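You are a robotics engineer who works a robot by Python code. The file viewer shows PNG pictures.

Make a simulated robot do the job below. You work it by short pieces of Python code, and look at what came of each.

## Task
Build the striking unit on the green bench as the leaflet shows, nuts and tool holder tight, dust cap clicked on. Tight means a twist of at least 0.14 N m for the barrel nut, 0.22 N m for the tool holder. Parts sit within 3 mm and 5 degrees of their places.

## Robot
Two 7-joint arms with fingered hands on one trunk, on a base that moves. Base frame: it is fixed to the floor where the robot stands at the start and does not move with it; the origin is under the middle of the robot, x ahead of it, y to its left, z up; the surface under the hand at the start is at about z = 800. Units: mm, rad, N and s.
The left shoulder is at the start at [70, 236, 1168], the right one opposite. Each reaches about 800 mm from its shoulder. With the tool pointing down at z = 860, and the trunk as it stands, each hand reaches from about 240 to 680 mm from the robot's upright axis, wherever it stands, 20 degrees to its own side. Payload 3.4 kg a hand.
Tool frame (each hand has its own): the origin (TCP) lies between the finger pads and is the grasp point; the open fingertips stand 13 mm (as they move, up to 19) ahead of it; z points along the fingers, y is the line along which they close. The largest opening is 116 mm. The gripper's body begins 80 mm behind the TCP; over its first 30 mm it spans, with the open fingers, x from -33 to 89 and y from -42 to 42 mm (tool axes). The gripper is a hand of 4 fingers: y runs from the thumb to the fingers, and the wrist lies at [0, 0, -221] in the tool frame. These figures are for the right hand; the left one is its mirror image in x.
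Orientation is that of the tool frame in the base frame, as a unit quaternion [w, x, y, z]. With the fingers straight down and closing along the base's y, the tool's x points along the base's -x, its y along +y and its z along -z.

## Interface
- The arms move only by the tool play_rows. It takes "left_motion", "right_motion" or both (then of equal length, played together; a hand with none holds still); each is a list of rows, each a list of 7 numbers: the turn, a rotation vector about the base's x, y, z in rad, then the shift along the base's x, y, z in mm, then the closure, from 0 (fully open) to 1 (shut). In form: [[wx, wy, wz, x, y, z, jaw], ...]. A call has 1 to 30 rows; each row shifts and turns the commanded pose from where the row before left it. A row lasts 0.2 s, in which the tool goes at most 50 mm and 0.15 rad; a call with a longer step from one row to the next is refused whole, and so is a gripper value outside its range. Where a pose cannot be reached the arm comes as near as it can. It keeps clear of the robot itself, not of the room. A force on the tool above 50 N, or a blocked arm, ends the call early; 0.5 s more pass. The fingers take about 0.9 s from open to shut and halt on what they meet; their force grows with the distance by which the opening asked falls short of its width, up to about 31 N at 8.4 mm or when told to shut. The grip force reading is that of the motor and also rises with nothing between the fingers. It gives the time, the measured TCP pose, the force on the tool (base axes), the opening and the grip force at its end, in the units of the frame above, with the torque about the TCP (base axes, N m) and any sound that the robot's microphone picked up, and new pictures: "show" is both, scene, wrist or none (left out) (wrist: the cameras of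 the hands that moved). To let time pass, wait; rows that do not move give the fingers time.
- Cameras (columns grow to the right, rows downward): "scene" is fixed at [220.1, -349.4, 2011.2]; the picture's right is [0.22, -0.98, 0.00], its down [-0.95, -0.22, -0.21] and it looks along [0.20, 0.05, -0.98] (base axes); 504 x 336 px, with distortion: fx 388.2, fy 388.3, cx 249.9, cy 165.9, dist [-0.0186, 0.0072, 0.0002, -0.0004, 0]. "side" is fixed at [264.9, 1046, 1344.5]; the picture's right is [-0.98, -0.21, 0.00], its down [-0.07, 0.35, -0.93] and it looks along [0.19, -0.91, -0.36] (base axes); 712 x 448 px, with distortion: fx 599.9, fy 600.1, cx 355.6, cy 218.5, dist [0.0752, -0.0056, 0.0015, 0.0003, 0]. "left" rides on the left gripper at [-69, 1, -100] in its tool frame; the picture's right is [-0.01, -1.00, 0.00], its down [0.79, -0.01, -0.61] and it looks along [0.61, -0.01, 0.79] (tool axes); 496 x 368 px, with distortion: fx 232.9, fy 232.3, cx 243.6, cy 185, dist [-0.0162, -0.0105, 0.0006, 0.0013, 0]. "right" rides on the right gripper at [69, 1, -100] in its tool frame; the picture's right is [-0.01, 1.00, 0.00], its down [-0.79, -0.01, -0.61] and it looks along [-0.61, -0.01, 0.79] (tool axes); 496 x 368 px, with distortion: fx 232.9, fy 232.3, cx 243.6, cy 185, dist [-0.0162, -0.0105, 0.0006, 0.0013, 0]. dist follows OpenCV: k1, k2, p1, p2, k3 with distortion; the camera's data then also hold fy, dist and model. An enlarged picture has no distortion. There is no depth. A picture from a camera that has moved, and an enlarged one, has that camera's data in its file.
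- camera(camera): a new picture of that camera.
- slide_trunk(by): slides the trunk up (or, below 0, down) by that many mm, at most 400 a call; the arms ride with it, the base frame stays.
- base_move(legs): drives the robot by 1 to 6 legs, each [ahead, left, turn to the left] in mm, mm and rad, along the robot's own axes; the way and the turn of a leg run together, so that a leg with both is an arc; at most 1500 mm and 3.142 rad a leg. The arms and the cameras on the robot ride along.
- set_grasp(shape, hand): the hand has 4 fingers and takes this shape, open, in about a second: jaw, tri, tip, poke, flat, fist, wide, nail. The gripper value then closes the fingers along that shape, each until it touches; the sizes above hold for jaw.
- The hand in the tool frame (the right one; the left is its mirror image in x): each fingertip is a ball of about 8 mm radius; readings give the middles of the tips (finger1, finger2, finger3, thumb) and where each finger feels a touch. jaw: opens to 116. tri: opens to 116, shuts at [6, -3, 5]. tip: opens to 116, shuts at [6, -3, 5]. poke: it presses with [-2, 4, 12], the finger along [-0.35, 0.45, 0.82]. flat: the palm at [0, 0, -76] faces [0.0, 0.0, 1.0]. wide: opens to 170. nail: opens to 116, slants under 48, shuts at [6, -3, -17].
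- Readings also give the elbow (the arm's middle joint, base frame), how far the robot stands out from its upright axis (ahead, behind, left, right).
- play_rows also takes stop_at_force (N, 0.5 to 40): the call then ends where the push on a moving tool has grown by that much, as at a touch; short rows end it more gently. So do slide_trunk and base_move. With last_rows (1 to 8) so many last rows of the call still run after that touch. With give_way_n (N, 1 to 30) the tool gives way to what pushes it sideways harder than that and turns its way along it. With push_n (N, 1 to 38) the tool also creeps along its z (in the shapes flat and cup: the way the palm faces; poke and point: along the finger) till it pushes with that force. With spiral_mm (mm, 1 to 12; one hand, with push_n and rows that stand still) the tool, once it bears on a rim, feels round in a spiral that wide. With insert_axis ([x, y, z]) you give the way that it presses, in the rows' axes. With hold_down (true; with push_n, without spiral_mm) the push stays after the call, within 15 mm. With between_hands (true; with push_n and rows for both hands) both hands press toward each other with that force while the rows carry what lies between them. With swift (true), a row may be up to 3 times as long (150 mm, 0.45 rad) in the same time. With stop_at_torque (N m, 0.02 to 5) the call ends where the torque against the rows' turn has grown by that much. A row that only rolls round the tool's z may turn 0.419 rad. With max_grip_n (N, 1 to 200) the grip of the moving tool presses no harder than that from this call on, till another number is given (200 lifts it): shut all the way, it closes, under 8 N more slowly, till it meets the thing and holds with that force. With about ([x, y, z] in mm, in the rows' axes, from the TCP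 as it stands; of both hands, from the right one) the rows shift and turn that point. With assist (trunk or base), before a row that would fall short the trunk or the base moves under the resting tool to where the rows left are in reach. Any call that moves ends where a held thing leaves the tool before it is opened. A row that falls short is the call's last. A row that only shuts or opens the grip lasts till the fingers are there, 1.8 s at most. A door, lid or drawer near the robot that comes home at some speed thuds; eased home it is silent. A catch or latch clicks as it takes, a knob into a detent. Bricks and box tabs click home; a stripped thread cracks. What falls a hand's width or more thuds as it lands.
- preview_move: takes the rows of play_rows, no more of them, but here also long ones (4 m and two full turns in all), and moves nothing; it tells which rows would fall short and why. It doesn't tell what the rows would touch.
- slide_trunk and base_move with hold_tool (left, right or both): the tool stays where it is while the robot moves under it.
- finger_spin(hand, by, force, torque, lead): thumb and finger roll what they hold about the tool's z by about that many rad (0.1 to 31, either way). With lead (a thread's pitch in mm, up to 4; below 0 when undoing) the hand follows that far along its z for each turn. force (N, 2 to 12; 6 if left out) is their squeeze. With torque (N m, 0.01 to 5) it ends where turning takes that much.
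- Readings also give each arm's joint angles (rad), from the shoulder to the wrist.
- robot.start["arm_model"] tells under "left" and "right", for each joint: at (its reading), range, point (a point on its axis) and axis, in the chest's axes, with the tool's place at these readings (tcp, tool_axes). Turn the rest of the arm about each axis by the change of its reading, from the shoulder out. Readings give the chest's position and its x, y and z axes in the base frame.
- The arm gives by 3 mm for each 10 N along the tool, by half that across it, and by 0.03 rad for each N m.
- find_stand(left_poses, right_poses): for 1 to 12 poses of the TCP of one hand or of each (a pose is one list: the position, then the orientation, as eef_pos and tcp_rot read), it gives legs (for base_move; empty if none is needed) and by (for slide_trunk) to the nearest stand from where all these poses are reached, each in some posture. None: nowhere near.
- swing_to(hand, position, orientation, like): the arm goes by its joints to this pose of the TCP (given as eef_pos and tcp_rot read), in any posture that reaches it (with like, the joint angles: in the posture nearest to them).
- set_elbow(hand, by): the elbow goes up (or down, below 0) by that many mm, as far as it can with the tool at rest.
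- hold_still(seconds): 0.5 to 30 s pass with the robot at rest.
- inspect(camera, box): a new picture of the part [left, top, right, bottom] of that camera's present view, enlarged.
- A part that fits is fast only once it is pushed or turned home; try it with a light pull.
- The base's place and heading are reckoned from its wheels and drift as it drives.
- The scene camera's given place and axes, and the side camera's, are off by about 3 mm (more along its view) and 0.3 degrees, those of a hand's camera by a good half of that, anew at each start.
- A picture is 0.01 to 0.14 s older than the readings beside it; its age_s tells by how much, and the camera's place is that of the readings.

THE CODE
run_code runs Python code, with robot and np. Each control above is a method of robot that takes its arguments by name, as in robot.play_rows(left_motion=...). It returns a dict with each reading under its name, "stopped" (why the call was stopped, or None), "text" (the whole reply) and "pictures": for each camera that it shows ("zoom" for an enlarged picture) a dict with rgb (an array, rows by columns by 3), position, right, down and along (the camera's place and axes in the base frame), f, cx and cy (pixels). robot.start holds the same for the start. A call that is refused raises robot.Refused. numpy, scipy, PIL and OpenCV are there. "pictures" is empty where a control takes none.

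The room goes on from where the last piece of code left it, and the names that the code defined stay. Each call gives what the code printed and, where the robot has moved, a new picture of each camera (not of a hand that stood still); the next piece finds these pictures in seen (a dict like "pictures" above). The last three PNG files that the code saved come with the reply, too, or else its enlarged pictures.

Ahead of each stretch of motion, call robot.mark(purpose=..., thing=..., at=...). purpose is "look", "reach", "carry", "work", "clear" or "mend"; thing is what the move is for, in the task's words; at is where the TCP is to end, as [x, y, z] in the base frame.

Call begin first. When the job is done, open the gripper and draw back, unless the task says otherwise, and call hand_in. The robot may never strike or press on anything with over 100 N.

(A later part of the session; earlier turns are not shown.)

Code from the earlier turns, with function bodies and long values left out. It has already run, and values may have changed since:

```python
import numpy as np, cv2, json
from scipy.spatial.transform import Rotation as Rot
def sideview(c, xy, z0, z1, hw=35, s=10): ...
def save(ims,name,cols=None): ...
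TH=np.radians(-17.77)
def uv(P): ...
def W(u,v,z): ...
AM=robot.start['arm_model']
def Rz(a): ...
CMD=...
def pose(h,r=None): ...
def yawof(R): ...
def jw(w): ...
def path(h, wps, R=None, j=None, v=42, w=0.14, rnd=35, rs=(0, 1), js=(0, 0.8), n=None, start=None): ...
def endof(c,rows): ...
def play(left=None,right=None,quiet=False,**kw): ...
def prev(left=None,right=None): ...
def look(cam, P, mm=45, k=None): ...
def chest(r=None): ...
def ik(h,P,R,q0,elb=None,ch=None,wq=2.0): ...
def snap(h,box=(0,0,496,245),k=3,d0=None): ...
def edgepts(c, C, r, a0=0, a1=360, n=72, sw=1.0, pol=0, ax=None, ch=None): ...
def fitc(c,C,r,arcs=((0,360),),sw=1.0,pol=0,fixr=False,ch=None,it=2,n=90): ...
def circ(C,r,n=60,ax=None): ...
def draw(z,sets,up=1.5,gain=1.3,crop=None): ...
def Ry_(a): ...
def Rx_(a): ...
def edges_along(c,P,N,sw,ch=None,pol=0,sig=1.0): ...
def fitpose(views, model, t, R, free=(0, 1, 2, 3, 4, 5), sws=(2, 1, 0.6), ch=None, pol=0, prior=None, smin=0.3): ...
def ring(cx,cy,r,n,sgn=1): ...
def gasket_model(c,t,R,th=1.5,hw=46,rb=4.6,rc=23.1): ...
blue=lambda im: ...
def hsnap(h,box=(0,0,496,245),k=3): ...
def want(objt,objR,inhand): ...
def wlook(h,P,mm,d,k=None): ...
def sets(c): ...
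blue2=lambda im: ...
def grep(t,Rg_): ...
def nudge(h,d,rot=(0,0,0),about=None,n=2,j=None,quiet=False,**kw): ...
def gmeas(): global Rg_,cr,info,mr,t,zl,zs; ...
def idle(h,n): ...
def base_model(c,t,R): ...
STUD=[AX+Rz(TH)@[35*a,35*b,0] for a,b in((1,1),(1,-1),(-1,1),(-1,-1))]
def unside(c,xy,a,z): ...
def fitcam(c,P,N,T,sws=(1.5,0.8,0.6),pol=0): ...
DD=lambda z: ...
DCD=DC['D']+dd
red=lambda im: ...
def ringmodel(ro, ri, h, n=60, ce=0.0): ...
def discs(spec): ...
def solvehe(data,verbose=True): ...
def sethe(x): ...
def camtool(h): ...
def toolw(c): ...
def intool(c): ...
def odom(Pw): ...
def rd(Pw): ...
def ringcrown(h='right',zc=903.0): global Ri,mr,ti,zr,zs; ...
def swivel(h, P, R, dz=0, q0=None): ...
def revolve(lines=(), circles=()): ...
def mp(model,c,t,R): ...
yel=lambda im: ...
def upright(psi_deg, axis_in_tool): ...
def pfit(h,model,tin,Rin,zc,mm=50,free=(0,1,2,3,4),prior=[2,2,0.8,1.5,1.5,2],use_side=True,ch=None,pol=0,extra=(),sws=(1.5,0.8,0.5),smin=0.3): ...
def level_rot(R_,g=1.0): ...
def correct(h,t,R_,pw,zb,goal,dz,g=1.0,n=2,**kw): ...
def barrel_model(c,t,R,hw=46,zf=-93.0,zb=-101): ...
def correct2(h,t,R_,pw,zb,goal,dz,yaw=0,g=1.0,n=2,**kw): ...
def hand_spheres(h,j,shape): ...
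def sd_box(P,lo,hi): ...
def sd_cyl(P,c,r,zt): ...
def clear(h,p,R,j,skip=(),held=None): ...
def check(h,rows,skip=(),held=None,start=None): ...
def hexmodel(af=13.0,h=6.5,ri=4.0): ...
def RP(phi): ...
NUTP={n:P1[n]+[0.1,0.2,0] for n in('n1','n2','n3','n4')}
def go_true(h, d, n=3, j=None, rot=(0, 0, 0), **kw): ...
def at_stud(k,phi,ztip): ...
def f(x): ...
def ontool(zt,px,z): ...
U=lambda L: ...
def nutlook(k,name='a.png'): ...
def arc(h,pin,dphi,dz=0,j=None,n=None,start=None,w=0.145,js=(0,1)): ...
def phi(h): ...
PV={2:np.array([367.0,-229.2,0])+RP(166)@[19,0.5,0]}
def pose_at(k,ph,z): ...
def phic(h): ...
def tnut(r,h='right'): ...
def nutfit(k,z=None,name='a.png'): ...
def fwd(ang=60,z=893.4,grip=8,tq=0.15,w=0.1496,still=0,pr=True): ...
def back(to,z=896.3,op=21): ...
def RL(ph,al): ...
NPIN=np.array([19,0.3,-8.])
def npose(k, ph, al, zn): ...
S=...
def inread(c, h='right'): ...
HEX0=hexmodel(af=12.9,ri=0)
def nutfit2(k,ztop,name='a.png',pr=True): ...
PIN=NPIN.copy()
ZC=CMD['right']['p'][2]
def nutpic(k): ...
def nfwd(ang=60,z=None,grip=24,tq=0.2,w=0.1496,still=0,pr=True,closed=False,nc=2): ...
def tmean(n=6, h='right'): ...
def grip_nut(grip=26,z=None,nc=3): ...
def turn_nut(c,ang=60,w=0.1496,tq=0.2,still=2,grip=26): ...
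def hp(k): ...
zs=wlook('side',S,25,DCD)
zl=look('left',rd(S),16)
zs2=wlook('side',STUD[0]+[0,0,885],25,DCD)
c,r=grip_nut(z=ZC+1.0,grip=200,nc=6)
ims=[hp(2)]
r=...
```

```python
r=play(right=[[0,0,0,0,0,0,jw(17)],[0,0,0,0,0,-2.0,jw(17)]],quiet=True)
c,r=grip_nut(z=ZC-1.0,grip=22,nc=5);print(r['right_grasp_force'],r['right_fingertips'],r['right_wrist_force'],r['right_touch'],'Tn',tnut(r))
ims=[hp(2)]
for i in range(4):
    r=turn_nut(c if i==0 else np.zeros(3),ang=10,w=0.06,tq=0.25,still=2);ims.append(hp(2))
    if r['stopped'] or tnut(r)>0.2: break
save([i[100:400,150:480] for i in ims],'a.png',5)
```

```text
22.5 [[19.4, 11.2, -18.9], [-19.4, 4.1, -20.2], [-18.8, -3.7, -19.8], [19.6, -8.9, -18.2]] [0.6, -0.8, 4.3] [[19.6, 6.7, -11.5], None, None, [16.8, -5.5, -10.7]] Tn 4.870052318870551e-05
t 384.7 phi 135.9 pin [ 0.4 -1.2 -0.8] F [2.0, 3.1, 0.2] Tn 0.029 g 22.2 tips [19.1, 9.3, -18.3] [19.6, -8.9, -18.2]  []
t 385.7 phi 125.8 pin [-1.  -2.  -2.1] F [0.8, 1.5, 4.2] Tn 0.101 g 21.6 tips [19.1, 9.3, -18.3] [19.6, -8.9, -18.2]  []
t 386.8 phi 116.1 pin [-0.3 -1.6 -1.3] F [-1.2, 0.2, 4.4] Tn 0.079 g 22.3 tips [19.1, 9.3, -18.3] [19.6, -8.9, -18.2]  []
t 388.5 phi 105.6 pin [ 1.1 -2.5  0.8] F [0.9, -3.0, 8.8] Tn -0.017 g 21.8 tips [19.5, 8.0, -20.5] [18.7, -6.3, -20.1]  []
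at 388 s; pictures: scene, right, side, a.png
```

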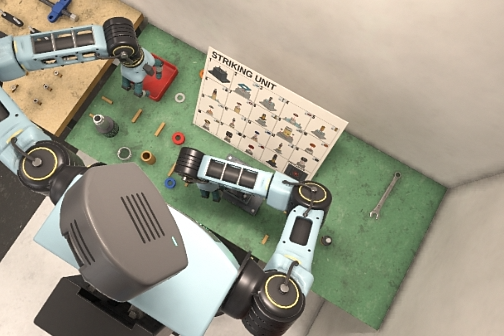

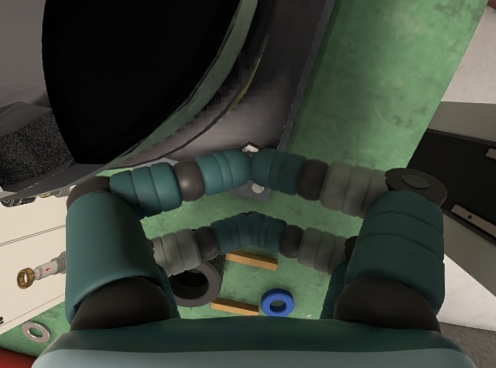

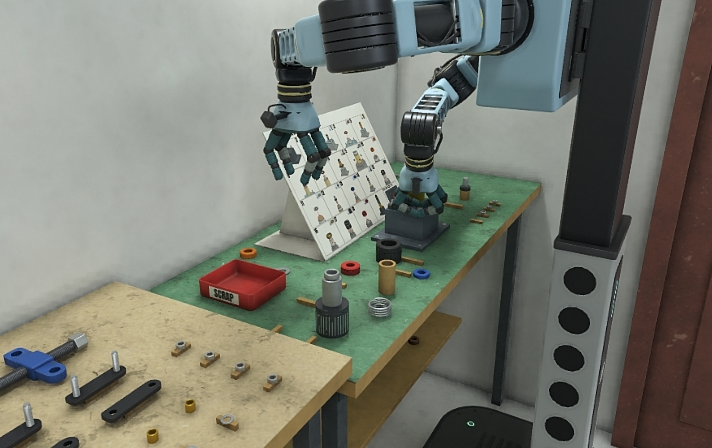

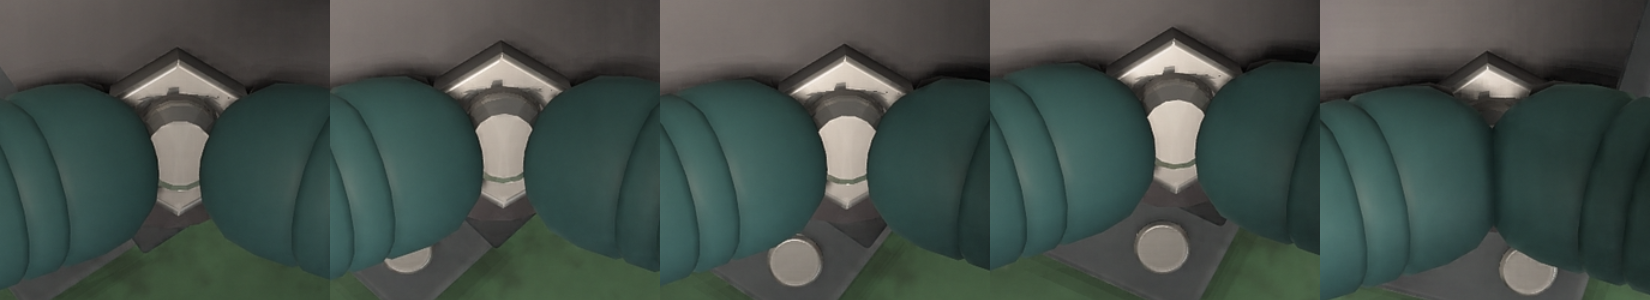

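```python
back(168,z=ZC+0.5,op=17)
p,R=pose('right');res=(p+R@PIN)-(CMD['right']['p']+CMD['right']['R']@PIN);res[2]=0;c=-0.6*res
r=play(right=[[0,0,0,float(c[0]),float(c[1]),-1.0,jw(17)]]+[[0,0,0,0,0,-0.8,jw(17)]]*7,stop_at_force=2.5)
print('cmd z',CMD['right']['p'][2]-ZC)
save([hp(2)],'a.png')
```

```text
right t 392.8 p [ 369.6 -232.1  863.2] d_cmd [-1.19 -2.82 -0.5 ] yaw 149.89 tilt [13.95 -7.98] F [0.0, -1.5, 5.8] T [0.03, 0.02, -0.01] w 18.5 g 0.1
   tips [[18.9, 14.2, -19.7], [-18.8, 16.4, -17.6], [-19.1, -16.2, -17.6], [19.3, -16.8, -17.9]] touch [[14.9, 11.7, -12.2], None, None, None] q [1.136, 0.101, -2.094, 2.018, -2.433, 1.51, 0.808] elb uv [ 494.25 -352.79 1171.3 ]
cmd z -6.099999999999682
at 393 s; pictures: scene, right, side, a.png
```

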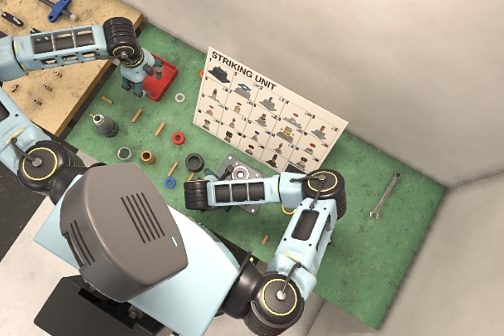

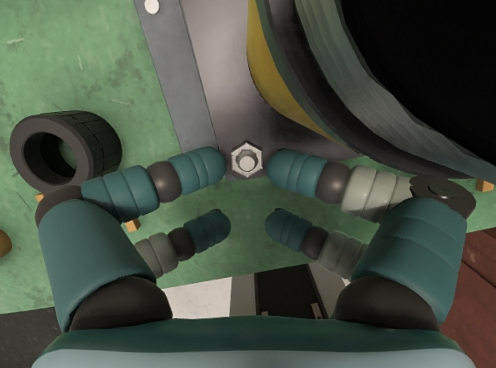

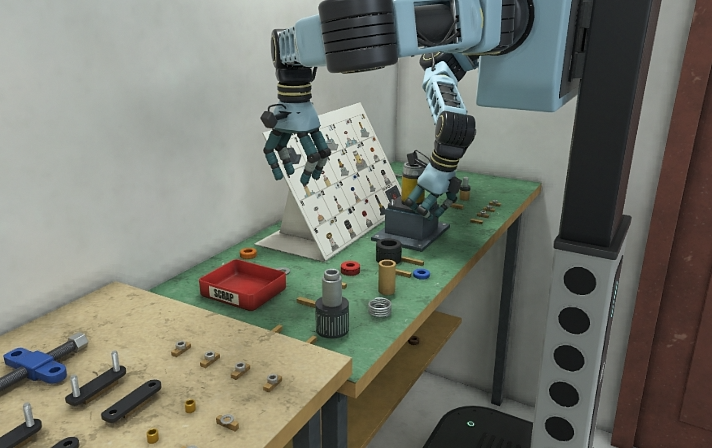

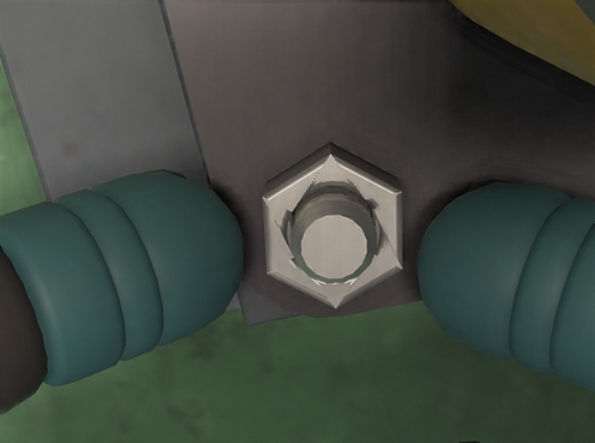

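```python
r=play(right=[[0,0,0,0,0,3.8,jw(17)]]+[[0,0,0,0,0,0,1.0]]*4+[[0,0,0,0,0,-1.2,1.0]]*2+[[0,0,0,0,0,0,1.0]]*2,max_grip_n=24)
ims=[hp(2)]
if r['right_grasp_force']>10:
  for i in range(4):
    r=turn_nut(c if i==0 else np.zeros(3),ang=6,w=0.04,tq=0.3,still=2);ims.append(hp(2))
    if r['stopped'] or tnut(r)>0.22 or abs(r['right_fingertips'][0][1]-r['right_fingertips'][3][1])<16.5: break
save([i[100:400,150:480] for i in ims],'a.png',5)
```

```text
left_mean force: [-0.11, 0.39, -0.05]
right_mean force: [-3.8, -3.45, 13.15]
right t 395.1 p [ 368.4 -231.7  867.7] d_cmd [-2.39 -2.42  2.6 ] yaw 149.59 tilt [14.31 -7.88] F [-4.6, -4.2, 14.7] T [-0.03, -0.23, -0.07] w 2.3 g 24.0
   tips [[19.4, 5.5, -21.0], [-18.4, 2.1, -18.8], [-19.9, -3.2, -20.5], [18.9, -8.3, -21.0]] touch [[20.0, 3.2, -13.1], None, None, [19.5, -4.7, -14.0]] q [1.14, 0.103, -2.089, 2.028, -2.435, 1.517, 0.815] elb uv [ 494.98 -355.07 1172.1 ]
t 396.2 phi 162.0 pin [-1.3 -1.1  2.6] F [-3.1, -1.1, 16.7] Tn 0.084 g 24.1 tips [19.4, 5.5, -21.0] [18.9, -8.3, -21.0]  []
at 396 s; pictures: scene, right, side, a.png
```

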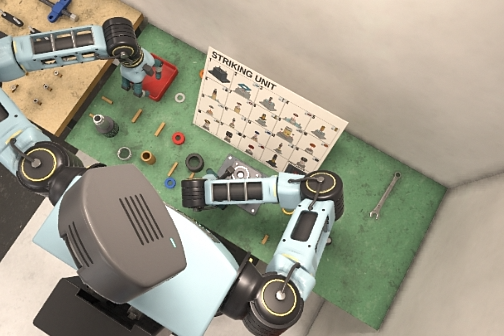

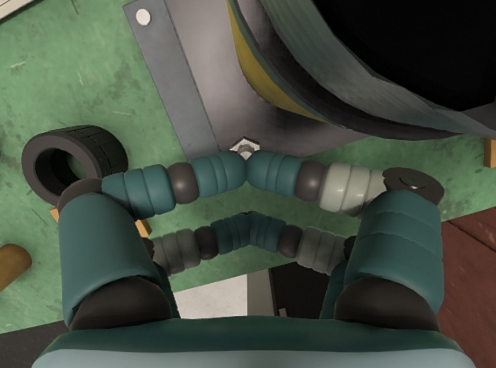

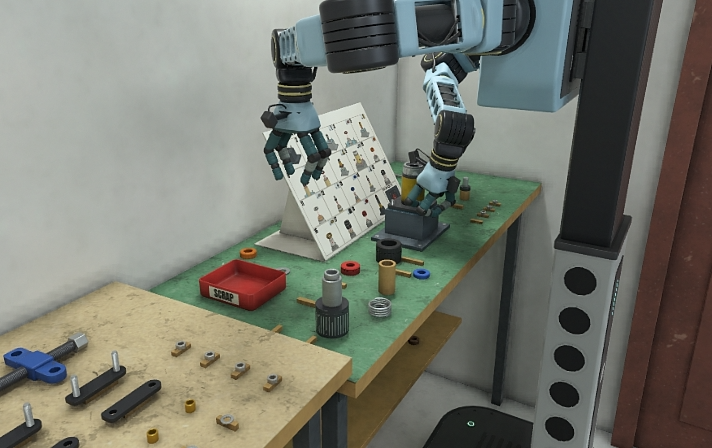

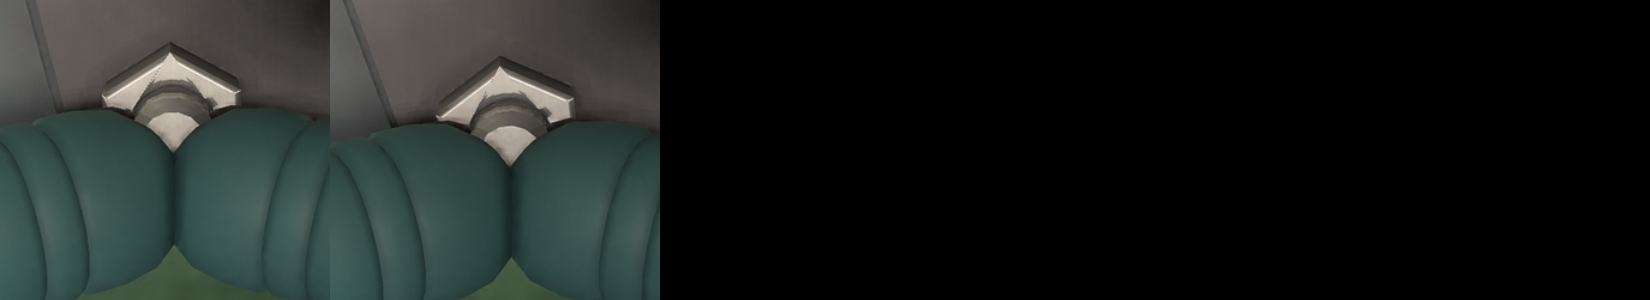

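```python
def studfit(k,pin,name='a.png',pr=True):
    S=STUD[k]+[0,0,891];zh=look('right',rd(S),14);c=inread(zh);p,R=pose('right');best=None
    mdl=lambda c,t,R: ring(0,0,2.75,40,1)
    for dx in(-3,-1.5,0,1.5,3):
        for dy in(-3,-1.5,0,1.5,3):
            t,_,info=fitpose([c],mdl,np.r_[PV[k][:2]+[dx+1,dy],892.4-2.35],np.eye(3),free=(0,1),sws=(1.0,0.5,0.3))
            if best is None or info['inl']*info['n']>best[1]['inl']*best[1]['n']: best=(t,info)
    t,info=best;y0=np.radians(yawof(R))+np.pi/2;b2=None
    for a in range(0,60,10):
        t2,R_,i2=fitpose([c],HEX0,np.r_[t[:2],ZN[k]-2.35],Rz(y0+np.radians(a)),free=(5,),sws=(1.0,0.6))
        if b2 is None or i2['med']<b2[2]['med']: b2=(t2,R_,i2)
    ang=(np.degrees(np.arctan2(b2[1][1,0],b2[1][0,0])-y0)+30)%60-30
    off=t-(p+R@pin);off[2]=0
    if pr: print('stud-pinch uv',uv(off)[:2],'stud-PV',uv(t-PV[k])[:2],'nut ang',round(ang,1),info,b2[2],'pin z %.1f'%((p+R@pin)[2]+2.35))
    im=draw(c,[mp(mdl,c,t,np.eye(3)),mp(HEX0,c,b2[0],b2[1])],up=1)
    if name: save([im],name)
    return off,ang,t,im
ZN={2:888.3}
LP=np.array([19,0,-9.8])
c0=CMD['right'];pinw=c0['p']+c0['R']@NPIN;print('cmd pin',uv(pinw-PV[2]))
R=RL(168,21);q=pinw.copy();q[2]=884.9-2.35;q=q-R@LP
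rows=[[0,0,0,0,0,1.0,jw(17)]];st=endof(c0,rows);rows+=path('right',[q],R=R,start=st,v=3,w=0.05)
print(len(rows),uv(q-c0['p']))
r=play(right=rows)
off,ang,t,im=studfit(2,LP)
```

```text
cmd pin [  1.13   0.77 878.03]
5 [ 1.27 -2.29  1.49]
right t 397.9 p [ 372.1 -233.2  865.9] d_cmd [ 0.25 -1.03 -0.69] yaw 150.03 tilt [ 17.92 -10.15] F [1.9, -1.3, 3.0] T [-0.03, -0.01, 0.01] w 17.8 g 0.1
   tips [[18.8, 15.4, -17.9], [-19.4, 15.7, -17.6], [-18.9, -16.9, -18.0], [19.7, -17.0, -17.2]] touch [[14.3, 14.5, -9.7], None, None, None] q [1.133, 0.061, -2.129, 2.021, -2.491, 1.574, 0.86] elb uv [ 493.31 -343.95 1173.5 ]
stud-pinch uv [-0.94  1.12] stud-PV [0.7  0.92] nut ang -0.1 {'n': 25, 'med': 0.91, 'inl': 0.56} {'n': 38, 'med': 1.69, 'inl': 0.32} pin z 884.2
at 398 s; pictures: scene, right, side, a.png
```

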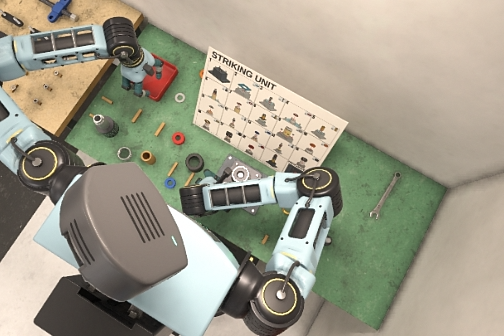

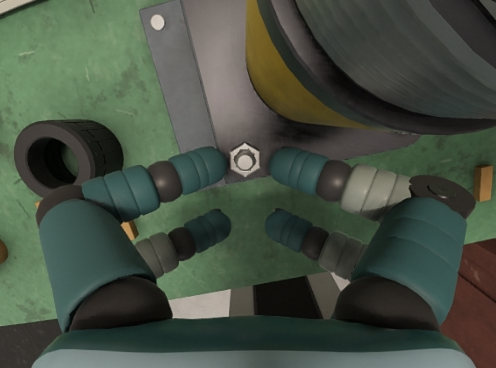

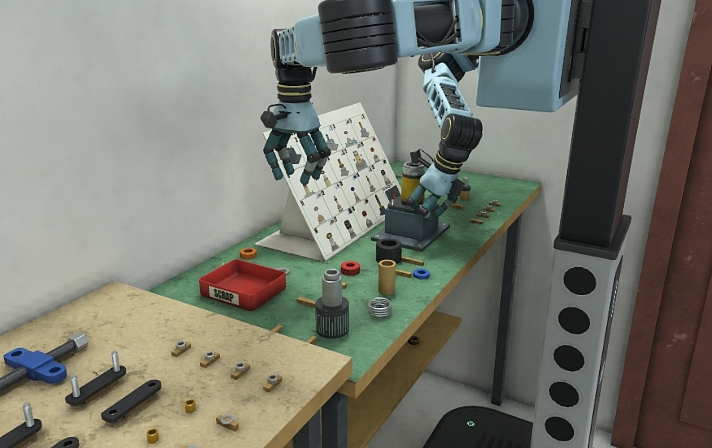

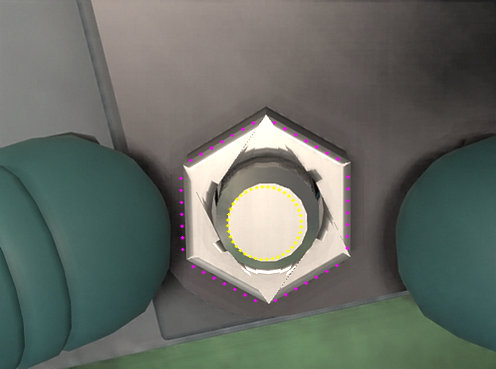

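```python
p,R=pose('right');d=W(-0.6,0.9,1.4)
r=play(right=[[0,0,0]+[float(a) for a in d]+[jw(16)]]+[[0,0,0,0,0,0,1.0]]*3,max_grip_n=4)
ims=[hp(2)]
dn=R[:,2]*1.0
r=play(right=[[0,0,0]+[float(a) for a in dn*2]+[1.0]]*4+[[0,0,0,0,0,0,1.0]]*2,stop_at_force=13)
ims.append(hp(2))
r=play(right=[[0,0,0,0,0,0,1.0]]*4,max_grip_n=24);print('Tn',tnut(r))
ims.append(hp(2))
save([i[100:400,150:480] for i in ims],'a.png',5)
```

```text
left_mean force: [-0.28, -0.45, -0.17]
right_mean force: [1.1, 1.06, 2.69]
right t 399.2 p [ 371.5 -232.   867.4] d_cmd [-0.06 -0.87 -0.59] yaw 150.25 tilt [17.88 -9.99] F [0.1, 0.1, 3.3] T [-0.03, -0.03, -0.01] w 0.2 g 4.1
   tips [[19.6, 9.0, -17.5], [-18.1, 6.2, -18.5], [-19.0, -4.8, -18.9], [18.1, -8.8, -17.1]] touch [[17.8, 6.1, -10.0], None, None, [20.9, -6.8, -9.3]] q [1.134, 0.061, -2.126, 2.025, -2.489, 1.576, 0.86] elb uv [ 492.44 -342.24 1173.7 ]
STOPPED stopped in row 3 (right hand): the force on the tool changed by as much as was asked; the commanded pose now lies on the row's line, as far along as the tool got
stopped in row 3 (right hand): the force on the tool changed by as much as was asked; the commanded pose now lies on the row's line, as far along as the tool got
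right t 400.4 p [ 372.2 -233.1  866.7] d_cmd [-1.86 -0.55  6.17] yaw 150.25 tilt [ 17.98 -10.02] F [1.3, 2.0, 2.7] T [-0.05, 0.0, 0.02] w 0.2 g 4.3
   tips [[19.4, 8.8, -18.3], [-18.6, 4.7, -19.1], [-19.0, -4.8, -18.9], [18.1, -8.8, -17.1]] touch [[16.1, 5.6, -10.1], None, None, [20.5, -7.7, -9.7]] q [1.134, 0.061, -2.128, 2.023, -2.491, 1.574, 0.859] elb uv [ 492.32 -342.17 1171.3 ]
left_mean force: [-0.3, 0.06, -0.1]
right_mean force: [1.49, 1.87, 2.56]
right t 401.3 p [ 372.1 -233.2  866.7] d_cmd [-1.96 -0.65  6.17] yaw 150.31 tilt [ 17.63 -10.03] F [1.6, 2.0, 2.1] T [-0.05, 0.01, 0.07] w 0.1 g 24.4
   tips [[19.4, 8.8, -18.3], [-19.0, 2.8, -20.2], [-19.1, -4.8, -20.2], [19.3, -9.2, -18.1]] touch [[18.4, 6.6, -8.6], None, None, [20.3, -7.5, -10.0]] q [1.134, 0.061, -2.128, 2.023, -2.489, 1.573, 0.857] elb uv [ 492.32 -342.17 1171.3 ]
Tn 0.03208972519161808
at 401 s; pictures: scene, right, side, a.png
```

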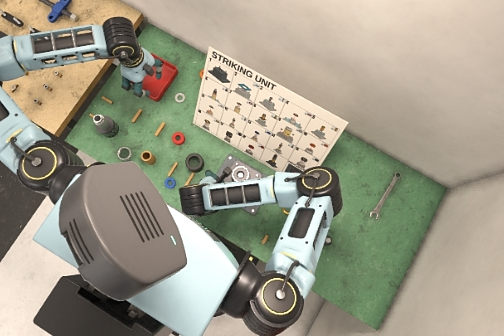

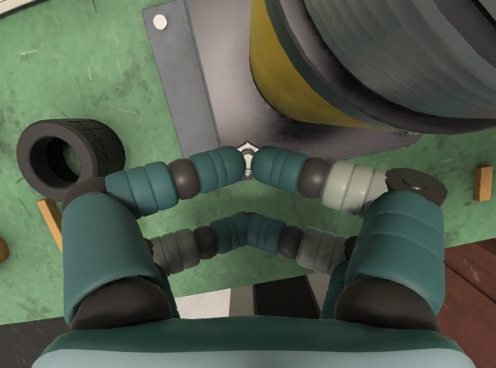

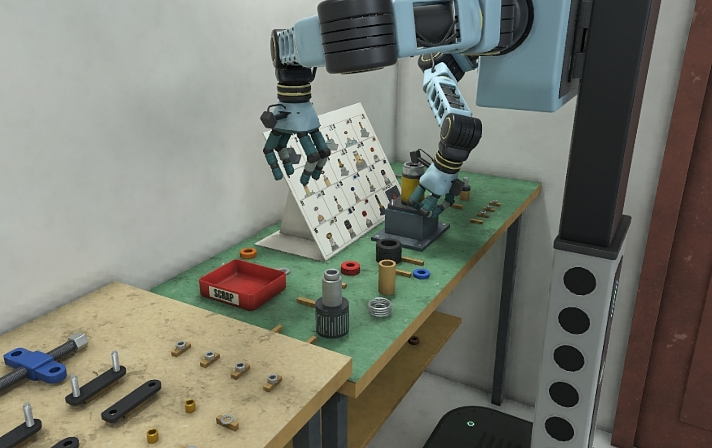

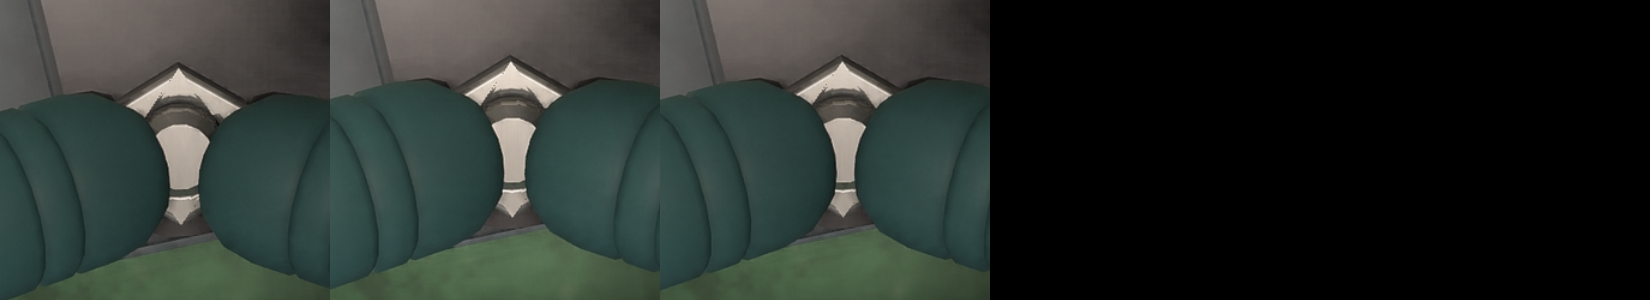

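```python
CMD['right']['p']=pose('right')[0].copy()
PIN=np.array([19,-0.2,-10.3])
r=play(right=[[0,0,0,0.3,-0.2,-1.5,1.0]]*2+[[0,0,0,0,0,0,1.0]]*2)
ims=[hp(2)];Z=np.zeros(3)
def held_ok(r): return abs(r['right_fingertips'][0][1]-r['right_fingertips'][3][1])>16.3
for i in range(4):
    if not held_ok(r): break
    r=turn_nut(Z,ang=6,w=0.04,tq=0.35,still=2);ims.append(hp(2))
    if r['stopped'] or tnut(r)>0.22: break
save([i[100:400,150:480] for i in ims],'a.png',5)
```

```text
left_mean force: [0.12, -0.01, 0.18]
right_mean force: [3.11, 2.02, 9.89]
right t 402.2 p [ 372.2 -233.2  866.5] d_cmd [-0.5  0.4  2.8] yaw 150.27 tilt [ 17.95 -10.12] F [2.3, 1.1, 10.8] T [-0.08, -0.07, 0.05] w 0.1 g 24.0
   tips [[19.4, 8.8, -18.3], [-19.0, 2.8, -20.2], [-19.1, -4.8, -20.2], [19.3, -9.2, -18.1]] touch [[17.6, 5.4, -10.1], None, None, [20.1, -8.0, -10.0]] q [1.133, 0.059, -2.129, 2.021, -2.492, 1.574, 0.859] elb uv [ 493.18 -341.9  1173.4 ]
t 403.3 phi 162.2 pin [0.  0.2 1.8] F [1.6, 0.1, 11.9] Tn 0.106 g 23.9 tips [19.4, 8.8, -18.3] [19.3, -9.2, -18.1]  []
t 404.4 phi 156.1 pin [-0.8  0.2  3.2] F [1.5, 0.6, 11.3] Tn 0.090 g 23.7 tips [19.4, 8.8, -18.3] [19.3, -9.2, -18.1]  []
t 405.5 phi 150.0 pin [-0.9  0.3  3.8] F [0.2, -1.9, 14.2] Tn 0.166 g 24.1 tips [19.4, 8.8, -18.3] [18.3, -8.2, -18.7]  []
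t 406.6 phi 144.2 pin [-0.7  0.9  2.4] F [1.2, 0.6, 11.2] Tn 0.172 g 24.5 tips [19.4, 8.8, -18.3] [18.3, -8.2, -18.7]  []
at 407 s; pictures: scene, right, side, a.png
```

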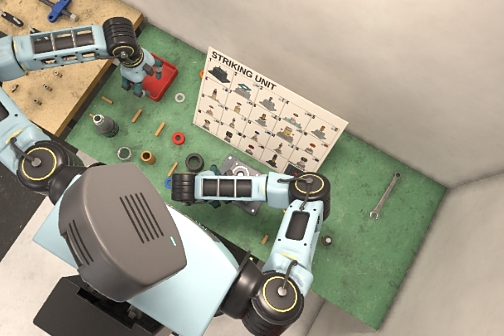

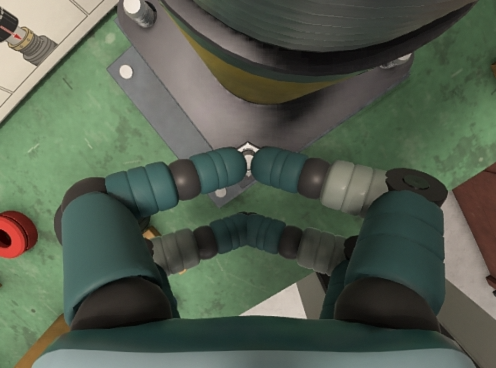

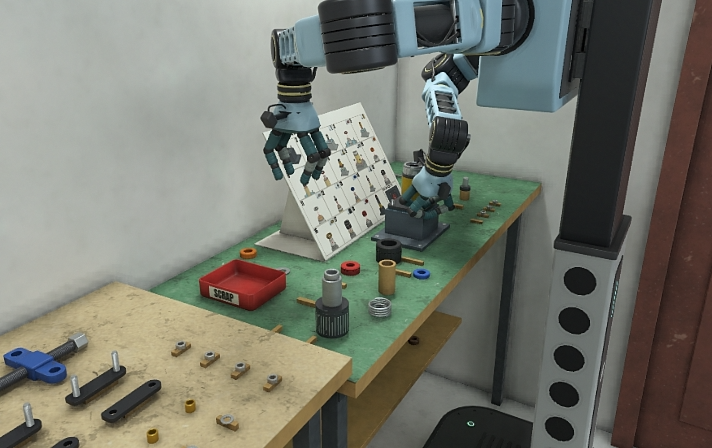

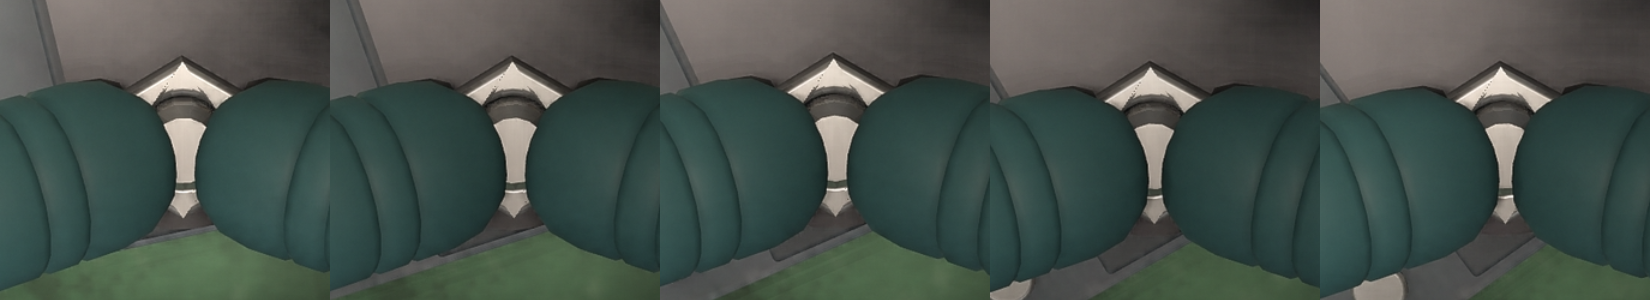

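```python
ims=[]
for i in range(5):
    if not held_ok(r): break
    r=turn_nut(Z,ang=6,w=0.04,tq=0.35,still=2);ims.append(hp(2))
    if r['stopped'] or tnut(r)>0.29: break
save([i[100:400,150:480] for i in ims],'a.png',5)
```

```text
t 407.7 phi 138.5 pin [-1.9 -0.2  2.1] F [0.7, -2.5, 11.3] Tn 0.240 g 24.1 tips [19.4, 8.8, -18.3] [18.3, -8.2, -18.7]  []
t 409.0 phi 132.3 pin [-1.2 -1.2  2.7] F [0.8, -1.6, 8.5] Tn 0.249 g 23.9 tips [19.4, 8.8, -18.3] [18.3, -8.2, -18.7]  []
t 410.1 phi 126.5 pin [-1.6 -0.8  3. ] F [0.9, -0.5, 8.3] Tn 0.260 g 24.0 tips [19.4, 8.8, -18.3] [18.3, -8.2, -18.7]  []
t 411.1 phi 120.1 pin [-1.1 -0.4  4.7] F [-0.3, -4.3, 15.0] Tn 0.088 g 23.7 tips [18.5, 6.5, -19.7] [19.5, -5.7, -20.5]  []
at 411 s; pictures: scene, right, side, a.png
```

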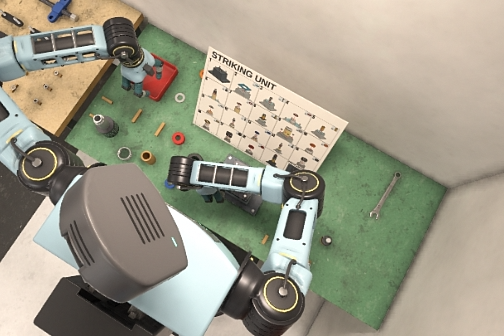

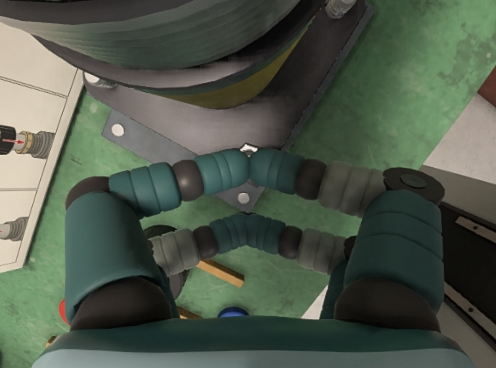

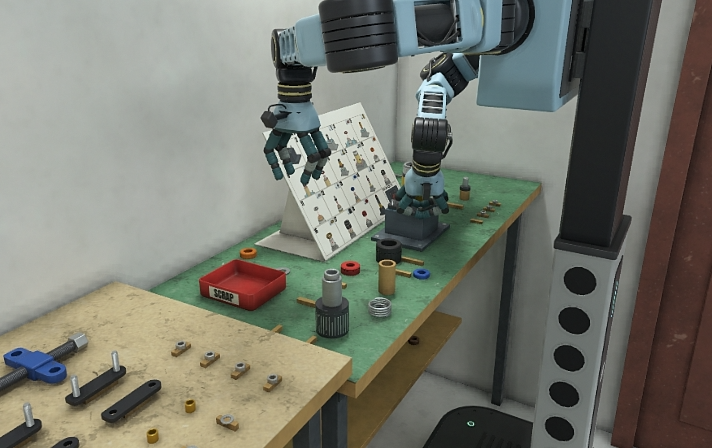

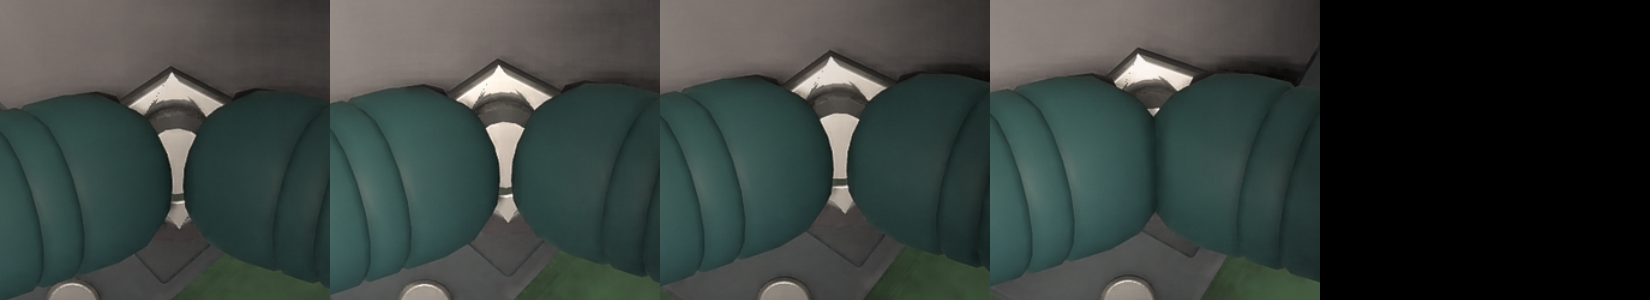

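```python
def pinpose(Pr,ph,al,pin=None):
    R=RL(ph,al);return np.array(Pr,float)-R@(LP if pin is None else pin),R
def nut_rd(n,z): q=rd(NUTP[n]);q[2]=z;return q
TOWER=[(27,954),(24.3,975.5)]
c0=CMD['right']
rows=[[0,0,0,0,0,3.0,jw(22)],[0,0,0]+[float(a) for a in -c0['R'][:,2]*9]+[jw(22)]]
st=endof(c0,rows);print(uv(st['p']))
q,R=pinpose(nut_rd('n2',810+17),180,8);print(uv(q))
for zz in(880,):
    wps=[W(398,-100,888),W(362,-150,885),W(350,-270,862),np.r_[q[:2],q[2]+14],q]
    rr=rows+path('right',wps,R=R,start=st,v=36,rs=(0.03,0.8))
    check('right',rr,skip=('base','studs'));check('right',rr[2:],start=st)
prev(right=rr)
```

```text
[431.18 -96.57 875.1 ]
[ 345.63 -345.52  814.65]
right 14 rows; nearest [('tower', (8.3, 1)), ('n2', (15.9, 14)), ('bench', (21.0, 14)), ('n3', (22.5, 14))] wrist dist 249 418
right 12 rows; nearest [('studs', (6.9, 1)), ('base', (11.5, 1)), ('n2', (15.9, 12)), ('tower', (19.4, 1))] wrist dist 249 410
preview: ['right hand would fall short: row 12, 13 (row 12: joint 3, 5 at its end (1 is at the shoulder); short by 29.0 mm and 0.035 rad; another posture of the arm reaches the last pose; with assist the robot looks for a place from which the rows are in reach)']
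at 411 s; pictures: scene, side
```

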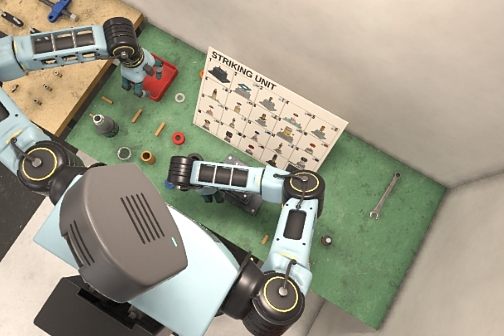

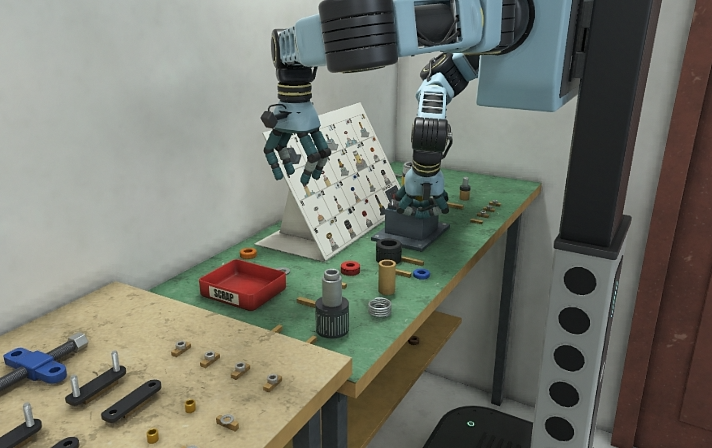

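```python
RG=np.array(AM['right']['range'])
def margins(P,R,dz=0,es=None):
    cp,cR=chest();cp=cp+[0,0,dz];out=[]
    for e in (es if es is not None else np.arange(-220,41,40))+cp[2]:
        for s in(np.array([1.0,0.5,-1.9,2.1,-2.3,1.4,0.5]),np.array([0.5,0.8,-1.2,2.2,-2.0,1.4,-1.5]),np.array([0.5,0.8,-1.2,2.2,-2.0,1.4,2.0])):
            qq,err,pts=ik('right',P,R,s,elb=e,ch=(cp,cR),wq=0.3)
            if err<0.5 and abs(pts[3][2]-e)<3 and qq[1]<1.6:
                m=np.minimum(qq-RG[:,0],RG[:,1]-qq);out.append('%d/v%d:%.2f(j%d)'%(e,uv(pts[3])[1],m.min(),m.argmin()+1));break
    return out
for n in('n2','n4'):
    for ph,al in((180,0),(180,8),(360,8),(240,8)):
        print(n,ph,al,margins(*pinpose(nut_rd(n,810),ph,al)))
for k,c0 in((1,315),(3,225),(0,45)):
    for dphi in(30,-30):
        q=PV[k].copy();q[2]=883;print(k,c0+dphi,margins(*pinpose(q,c0+dphi,20)))
```

```text
n2 180 0 ['1162/v-581:0.05(j5)', '1202/v-590:0.10(j5)']
n2 180 8 []
n2 360 8 ['1082/v-471:0.04(j5)', '1122/v-552:0.28(j5)', '1162/v-581:0.34(j7)', '1202/v-580:0.11(j7)']
n2 240 8 ['1122/v-417:0.03(j5)', '1162/v-548:0.12(j5)', '1202/v-603:0.09(j5)', '1242/v-594:0.00(j3)']
n4 180 0 ['1122/v-424:0.08(j5)', '1162/v-515:0.15(j1)', '1202/v-578:0.12(j1)', '1242/v-614:0.24(j5)']
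n4 180 8 ['1122/v-356:0.05(j5)', '1162/v-471:0.07(j1)', '1202/v-555:0.01(j1)']
n4 360 8 ['1082/v-439:0.08(j5)', '1122/v-521:0.30(j5)', '1162/v-572:0.43(j4)', '1202/v-603:0.43(j4)', '1242/v-612:0.43(j4)']
n4 240 8 ['1082/v-328:0.27(j2)', '1122/v-428:0.18(j7)', '1162/v-503:0.13(j1)']
1 345 ['1082/v-431:0.23(j7)', '1122/v-455:0.13(j7)', '1162/v-462:0.08(j7)', '1202/v-457:0.06(j7)', '1242/v-442:0.08(j7)', '1282/v-414:0.14(j7)', '1322/v-368:0.00(j3)']
1 285 ['1082/v-494:0.47(j7)', '1122/v-520:0.56(j4)', '1162/v-530:0.56(j4)', '1202/v-527:0.56(j4)', '1242/v-513:0.46(j3)', '1282/v-487:0.21(j3)']
3 255 ['1082/v-511:0.20(j5)', '1122/v-548:0.22(j4)', '1162/v-556:0.22(j4)', '1202/v-545:0.22(j4)', '1242/v-519:0.22(j4)', '1282/v-478:0.01(j3)']
3 195 ['1162/v-480:0.00(j5)', '1202/v-445:0.09(j5)', '1242/v-400:0.11(j3)', '1282/v-345:0.00(j3)']
0 75 ['1082/v-303:0.03(j6)', '1122/v-315:0.18(j6)', '1162/v-312:0.34(j6)', '1202/v-299:0.32(j2)', '1242/v-278:0.24(j2)', '1282/v-246:0.10(j2)']
0 15 ['1082/v-333:0.12(j6)', '1122/v-356:0.31(j6)', '1162/v-359:0.46(j7)', '1202/v-350:0.45(j7)', '1242/v-331:0.43(j2)', '1282/v-298:0.20(j3)']
at 411 s; pictures: none, as the robot has not moved
```

```python
def lpath(h,wps,ph1,al1,j=None,v=30,w=0.149,rs=(0,1),ls=(0,1),js=(0,0.8),start=None,ph0=None,al0=None,rnd=35):
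    # as path(), but heading and lean run apart, so turns of more than half a circle keep their sense
    c=start or CMD[h]
    ph0=(yawof(c['R'])-np.degrees(TH))%360 if ph0 is None else ph0
    al0=np.degrees(np.arcsin(np.clip(c['R'][2,0],-1,1))) if al0 is None else al0
    E=RL(ph0,al0).T@c['R']
    for N in range(2,90):
        rows=path(h,wps,j=j,js=js,n=N,start=c,rnd=rnd);A=np.array(rows)
        k=np.arange(N)+0.5;e=np.minimum(1,np.minimum(k,N-k)/1.6+0.12);f=np.r_[0,np.cumsum(e)]/e.sum()
        g=np.clip((f-rs[0])/(rs[1]-rs[0]),0,1);l=np.clip((f-ls[0])/(ls[1]-ls[0]),0,1)
        Rs=[RL(ph0+(ph1-ph0)*g[i],al0+(al1-al0)*l[i])@Rot.from_rotvec(Rot.from_matrix(E).as_rotvec()*(1-f[i])).as_matrix() for i in range(N+1)]
        for i in range(N): A[i,:3]=Rot.from_matrix(Rs[i+1]@Rs[i].T).as_rotvec()
        if np.linalg.norm(A[:,3:6],axis=1).max()<=v and np.linalg.norm(A[:,:3],axis=1).max()<=w: return A.tolist()
def table(h,rr,skip=(),held=None):
    cp,cR=chest();sh=cp+cR@np.array(AM[h]['point'][1])
    for i in range(len(rr)):
        e=endof(CMD[h],rr[:i+1]);c=clear(h,e['p'],e['R'],e['j'],skip,held)
        print(i+1,np.round(uv(e['p'])),'phi %.0f'%((yawof(e['R'])-np.degrees(TH))%360),'wd %.0f'%np.linalg.norm(e['p']-221*e['R'][:,2]-sh),sorted([(round(v),k) for k,v in c.items()])[:3])
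q,R=pinpose(nut_rd('n2',810+17),360,8);print(uv(q))
wps=[W(385,-95,884),W(335,-170,872),W(360,-280,845),np.r_[q[:2],q[2]+14],q]
rr=rows+lpath('right',wps,360,8,start=st,v=30,w=0.24,rs=(0.05,0.93),ls=(0.05,0.45))
table('right',rr);print(robot.preview_move(right_motion=rr)['text'][:400])
print(np.abs(endof(CMD['right'],rr)['R']-R).max())
```

```text
[ 380.53 -345.52  814.65]
1 [433. -99. 867.] phi 120 wd 417 [(1, 'base'), (6, 'studs'), (10, 'tower')]
2 [431. -97. 875.] phi 120 wd 414 [(8, 'studs'), (9, 'base'), (17, 'tower')]
3 [425. -96. 876.] phi 120 wd 412 [(7, 'studs'), (11, 'base'), (20, 'tower')]
4 [409. -97. 879.] phi 125 wd 399 [(9, 'studs'), (13, 'base'), (27, 'tower')]
5 [ 394. -100.  881.] phi 138 wd 376 [(16, 'base'), (19, 'studs'), (31, 'tower')]
6 [ 381. -108.  881.] phi 151 wd 352 [(23, 'base'), (29, 'studs'), (34, 'tower')]
7 [ 370. -118.  880.] phi 164 wd 330 [(33, 'base'), (35, 'tower'), (40, 'studs')]
8 [ 361. -131.  878.] phi 177 wd 310 [(35, 'tower'), (42, 'base'), (50, 'studs')]
9 [ 353. -144.  876.] phi 190 wd 293 [(37, 'tower'), (47, 'base'), (56, 'studs')]
10 [ 346. -157.  874.] phi 204 wd 280 [(40, 'tower'), (48, 'base'), (55, 'studs')]
11 [ 342. -172.  871.] phi 217 wd 271 [(44, 'base'), (45, 'tower'), (52, 'studs')]
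12 [ 340. -187.  868.] phi 230 wd 266 [(38, 'base'), (47, 'studs'), (50, 'tower')]
13 [ 342. -202.  864.] phi 243 wd 262 [(33, 'base'), (43, 'studs'), (59, 'tower')]
14 [ 346. -217.  861.] phi 256 wd 261 [(29, 'base'), (39, 'studs'), (63, 'tower')]
15 [ 349. -231.  857.] phi 269 wd 262 [(27, 'base'), (38, 'studs'), (63, 'bench')]
16 [ 352. -246.  853.] phi 282 wd 265 [(27, 'base'), (40, 'studs'), (60, 'bench')]
17 [ 356. -261.  850.] phi 295 wd 270 [(30, 'base'), (44, 'studs'), (56, 'bench')]
18 [ 359. -275.  846.] phi 308 wd 275 [(36, 'base'), (50, 'n2'), (51, 'studs')]
19 [ 363. -290.  842.] phi 321 wd 281 [(40, 'n2'), (45, 'base'), (49, 'bench')]
20 [ 368. -304.  839.] phi 334 wd 287 [(34, 'n2'), (45, 'bench'), (58, 'base')]
21 [ 372. -319.  835.] phi 347 wd 293 [(33, 'n2'), (42, 'bench'), (51, 'n3')]
22 [ 377. -333.  830.] phi 360 wd 299 [(29, 'n2'), (37, 'bench'), (42, 'n3')]
23 [ 380. -345.  821.] phi 360 wd 308 [(21, 'n2'), (28, 'bench'), (29, 'n3')]
24 [ 381. -346.  815.] phi 360 wd 314 [(16, 'n2'), (21, 'bench'), (22, 'n3')]
right hand would fall short: row 22, 23, 24 (row 22: joint 3, 7 at its end (1 is at the shoulder); short by 3.0 mm and 0.035 rad; another posture of the arm reaches the last pose; with assist the robot looks for a place from which the rows are in reach)
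right fingertips at the last pose, as now bent (base frame): [[243.0, -433.0, 836.0], [278.0, -449.0, 833.0], [276.0, -455.0, 832.0], [239.0, -446
2.8199664825478976e-14
at 411 s; pictures: scene, side
```

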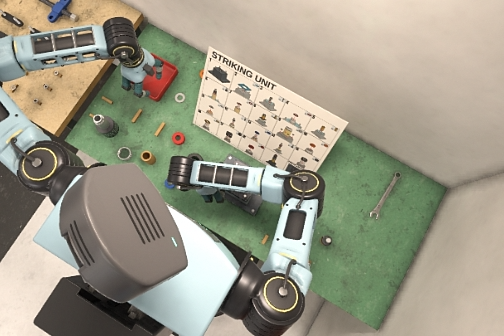

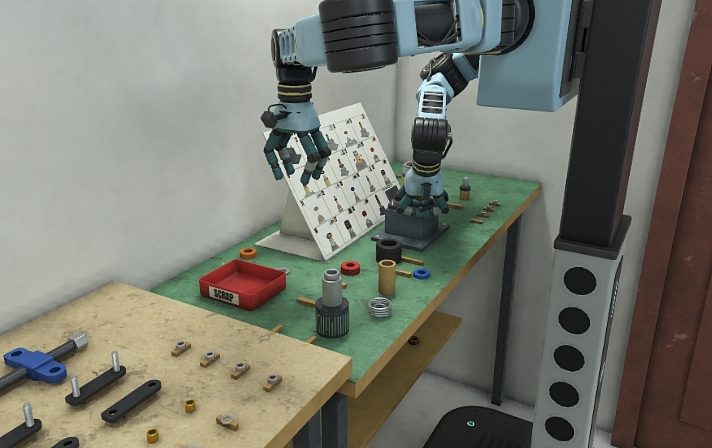

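```python
es=np.array([-220,-180,-140,-100,-60])
for dz in(0,90):
    print('trunk',dz)
    for n,ph,al in(('n4',300,8),('n4',360,8),('n3',360,8),('n3',180,6),('n2',180,6),('n4',120,8),('n4',180,8),('n3',240,6),('n3',120,6),('n2',120,6),('n2',60,6)):
        print(' ',n,ph,al,margins(*pinpose(nut_rd(n,810),ph,al),dz=dz,es=es))
    for k,ph in((3,195),(3,205),(1,345),(0,75)):
        q=PV[k].copy();q[2]=883;print(' ',k,ph,margins(*pinpose(q,ph,20),dz=dz,es=es))
```

```text
trunk 0
  n4 300 8 ['1082/v-412:0.21(j5)', '1122/v-492:0.34(j1)', '1162/v-549:0.14(j7)']
  n4 360 8 ['1082/v-439:0.08(j5)', '1122/v-521:0.30(j5)', '1162/v-572:0.43(j4)', '1202/v-603:0.43(j4)', '1242/v-612:0.43(j4)']
  n3 360 8 ['1082/v-445:0.03(j5)', '1122/v-536:0.27(j5)', '1162/v-582:0.39(j4)', '1202/v-601:0.39(j4)', '1242/v-593:0.16(j7)']
  n3 180 6 []
  n2 180 6 []
  n4 120 8 []
  n4 180 8 ['1122/v-356:0.05(j5)', '1162/v-471:0.07(j1)', '1202/v-555:0.01(j1)']
  n3 240 6 ['1122/v-421:0.13(j5)', '1162/v-521:0.17(j1)', '1202/v-586:0.19(j1)', '1242/v-616:0.16(j5)']
  n3 120 6 ['1202/v-599:0.02(j5)']
  n2 120 6 ['1162/v-576:0.01(j5)', '1202/v-540:0.10(j5)']
  n2 60 6 ['1122/v-555:0.10(j5)', '1162/v-572:0.24(j5)', '1202/v-552:0.28(j3)']
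  3 195 ['1162/v-480:0.00(j5)', '1202/v-445:0.09(j5)', '1242/v-400:0.11(j3)']
  3 205 ['1202/v-469:0.03(j5)', '1242/v-424:0.08(j5)']
  1 345 ['1082/v-431:0.23(j7)', '1122/v-455:0.13(j7)', '1162/v-462:0.08(j7)', '1202/v-457:0.06(j7)', '1242/v-442:0.08(j7)']
  0 75 ['1082/v-303:0.03(j6)', '1122/v-315:0.18(j6)', '1162/v-312:0.34(j6)', '1202/v-299:0.32(j2)', '1242/v-278:0.24(j2)']
trunk 90
  n4 300 8 ['1172/v-456:0.28(j5)', '1212/v-534:0.20(j7)', '1292/v-595:0.22(j7)']
  n4 360 8 ['1172/v-479:0.17(j5)', '1212/v-550:0.38(j5)', '1252/v-583:0.52(j5)', '1292/v-570:0.20(j3)']
  n3 360 8 ['1172/v-489:0.14(j5)', '1212/v-555:0.35(j5)', '1252/v-570:0.34(j7)']
  n3 180 6 []
  n2 180 6 []
  n4 120 8 []
  n4 180 8 ['1212/v-470:0.05(j5)']
  n3 240 6 ['1172/v-368:0.04(j5)', '1212/v-511:0.19(j5)', '1252/v-582:0.16(j5)']
  n3 120 6 []
  n2 120 6 ['1252/v-480:0.00(j3)']
  n2 60 6 ['1212/v-539:0.19(j5)', '1252/v-499:0.16(j3)']
  3 195 []
  3 205 []
  1 345 ['1172/v-417:0.34(j7)', '1212/v-429:0.24(j7)', '1252/v-421:0.20(j7)', '1292/v-397:0.24(j7)', '1332/v-352:0.00(j3)']
  0 75 ['1172/v-282:0.21(j5)', '1212/v-283:0.27(j2)', '1252/v-265:0.19(j2)', '1292/v-231:0.03(j2)']
at 411 s; pictures: none, as the robot has not moved
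```

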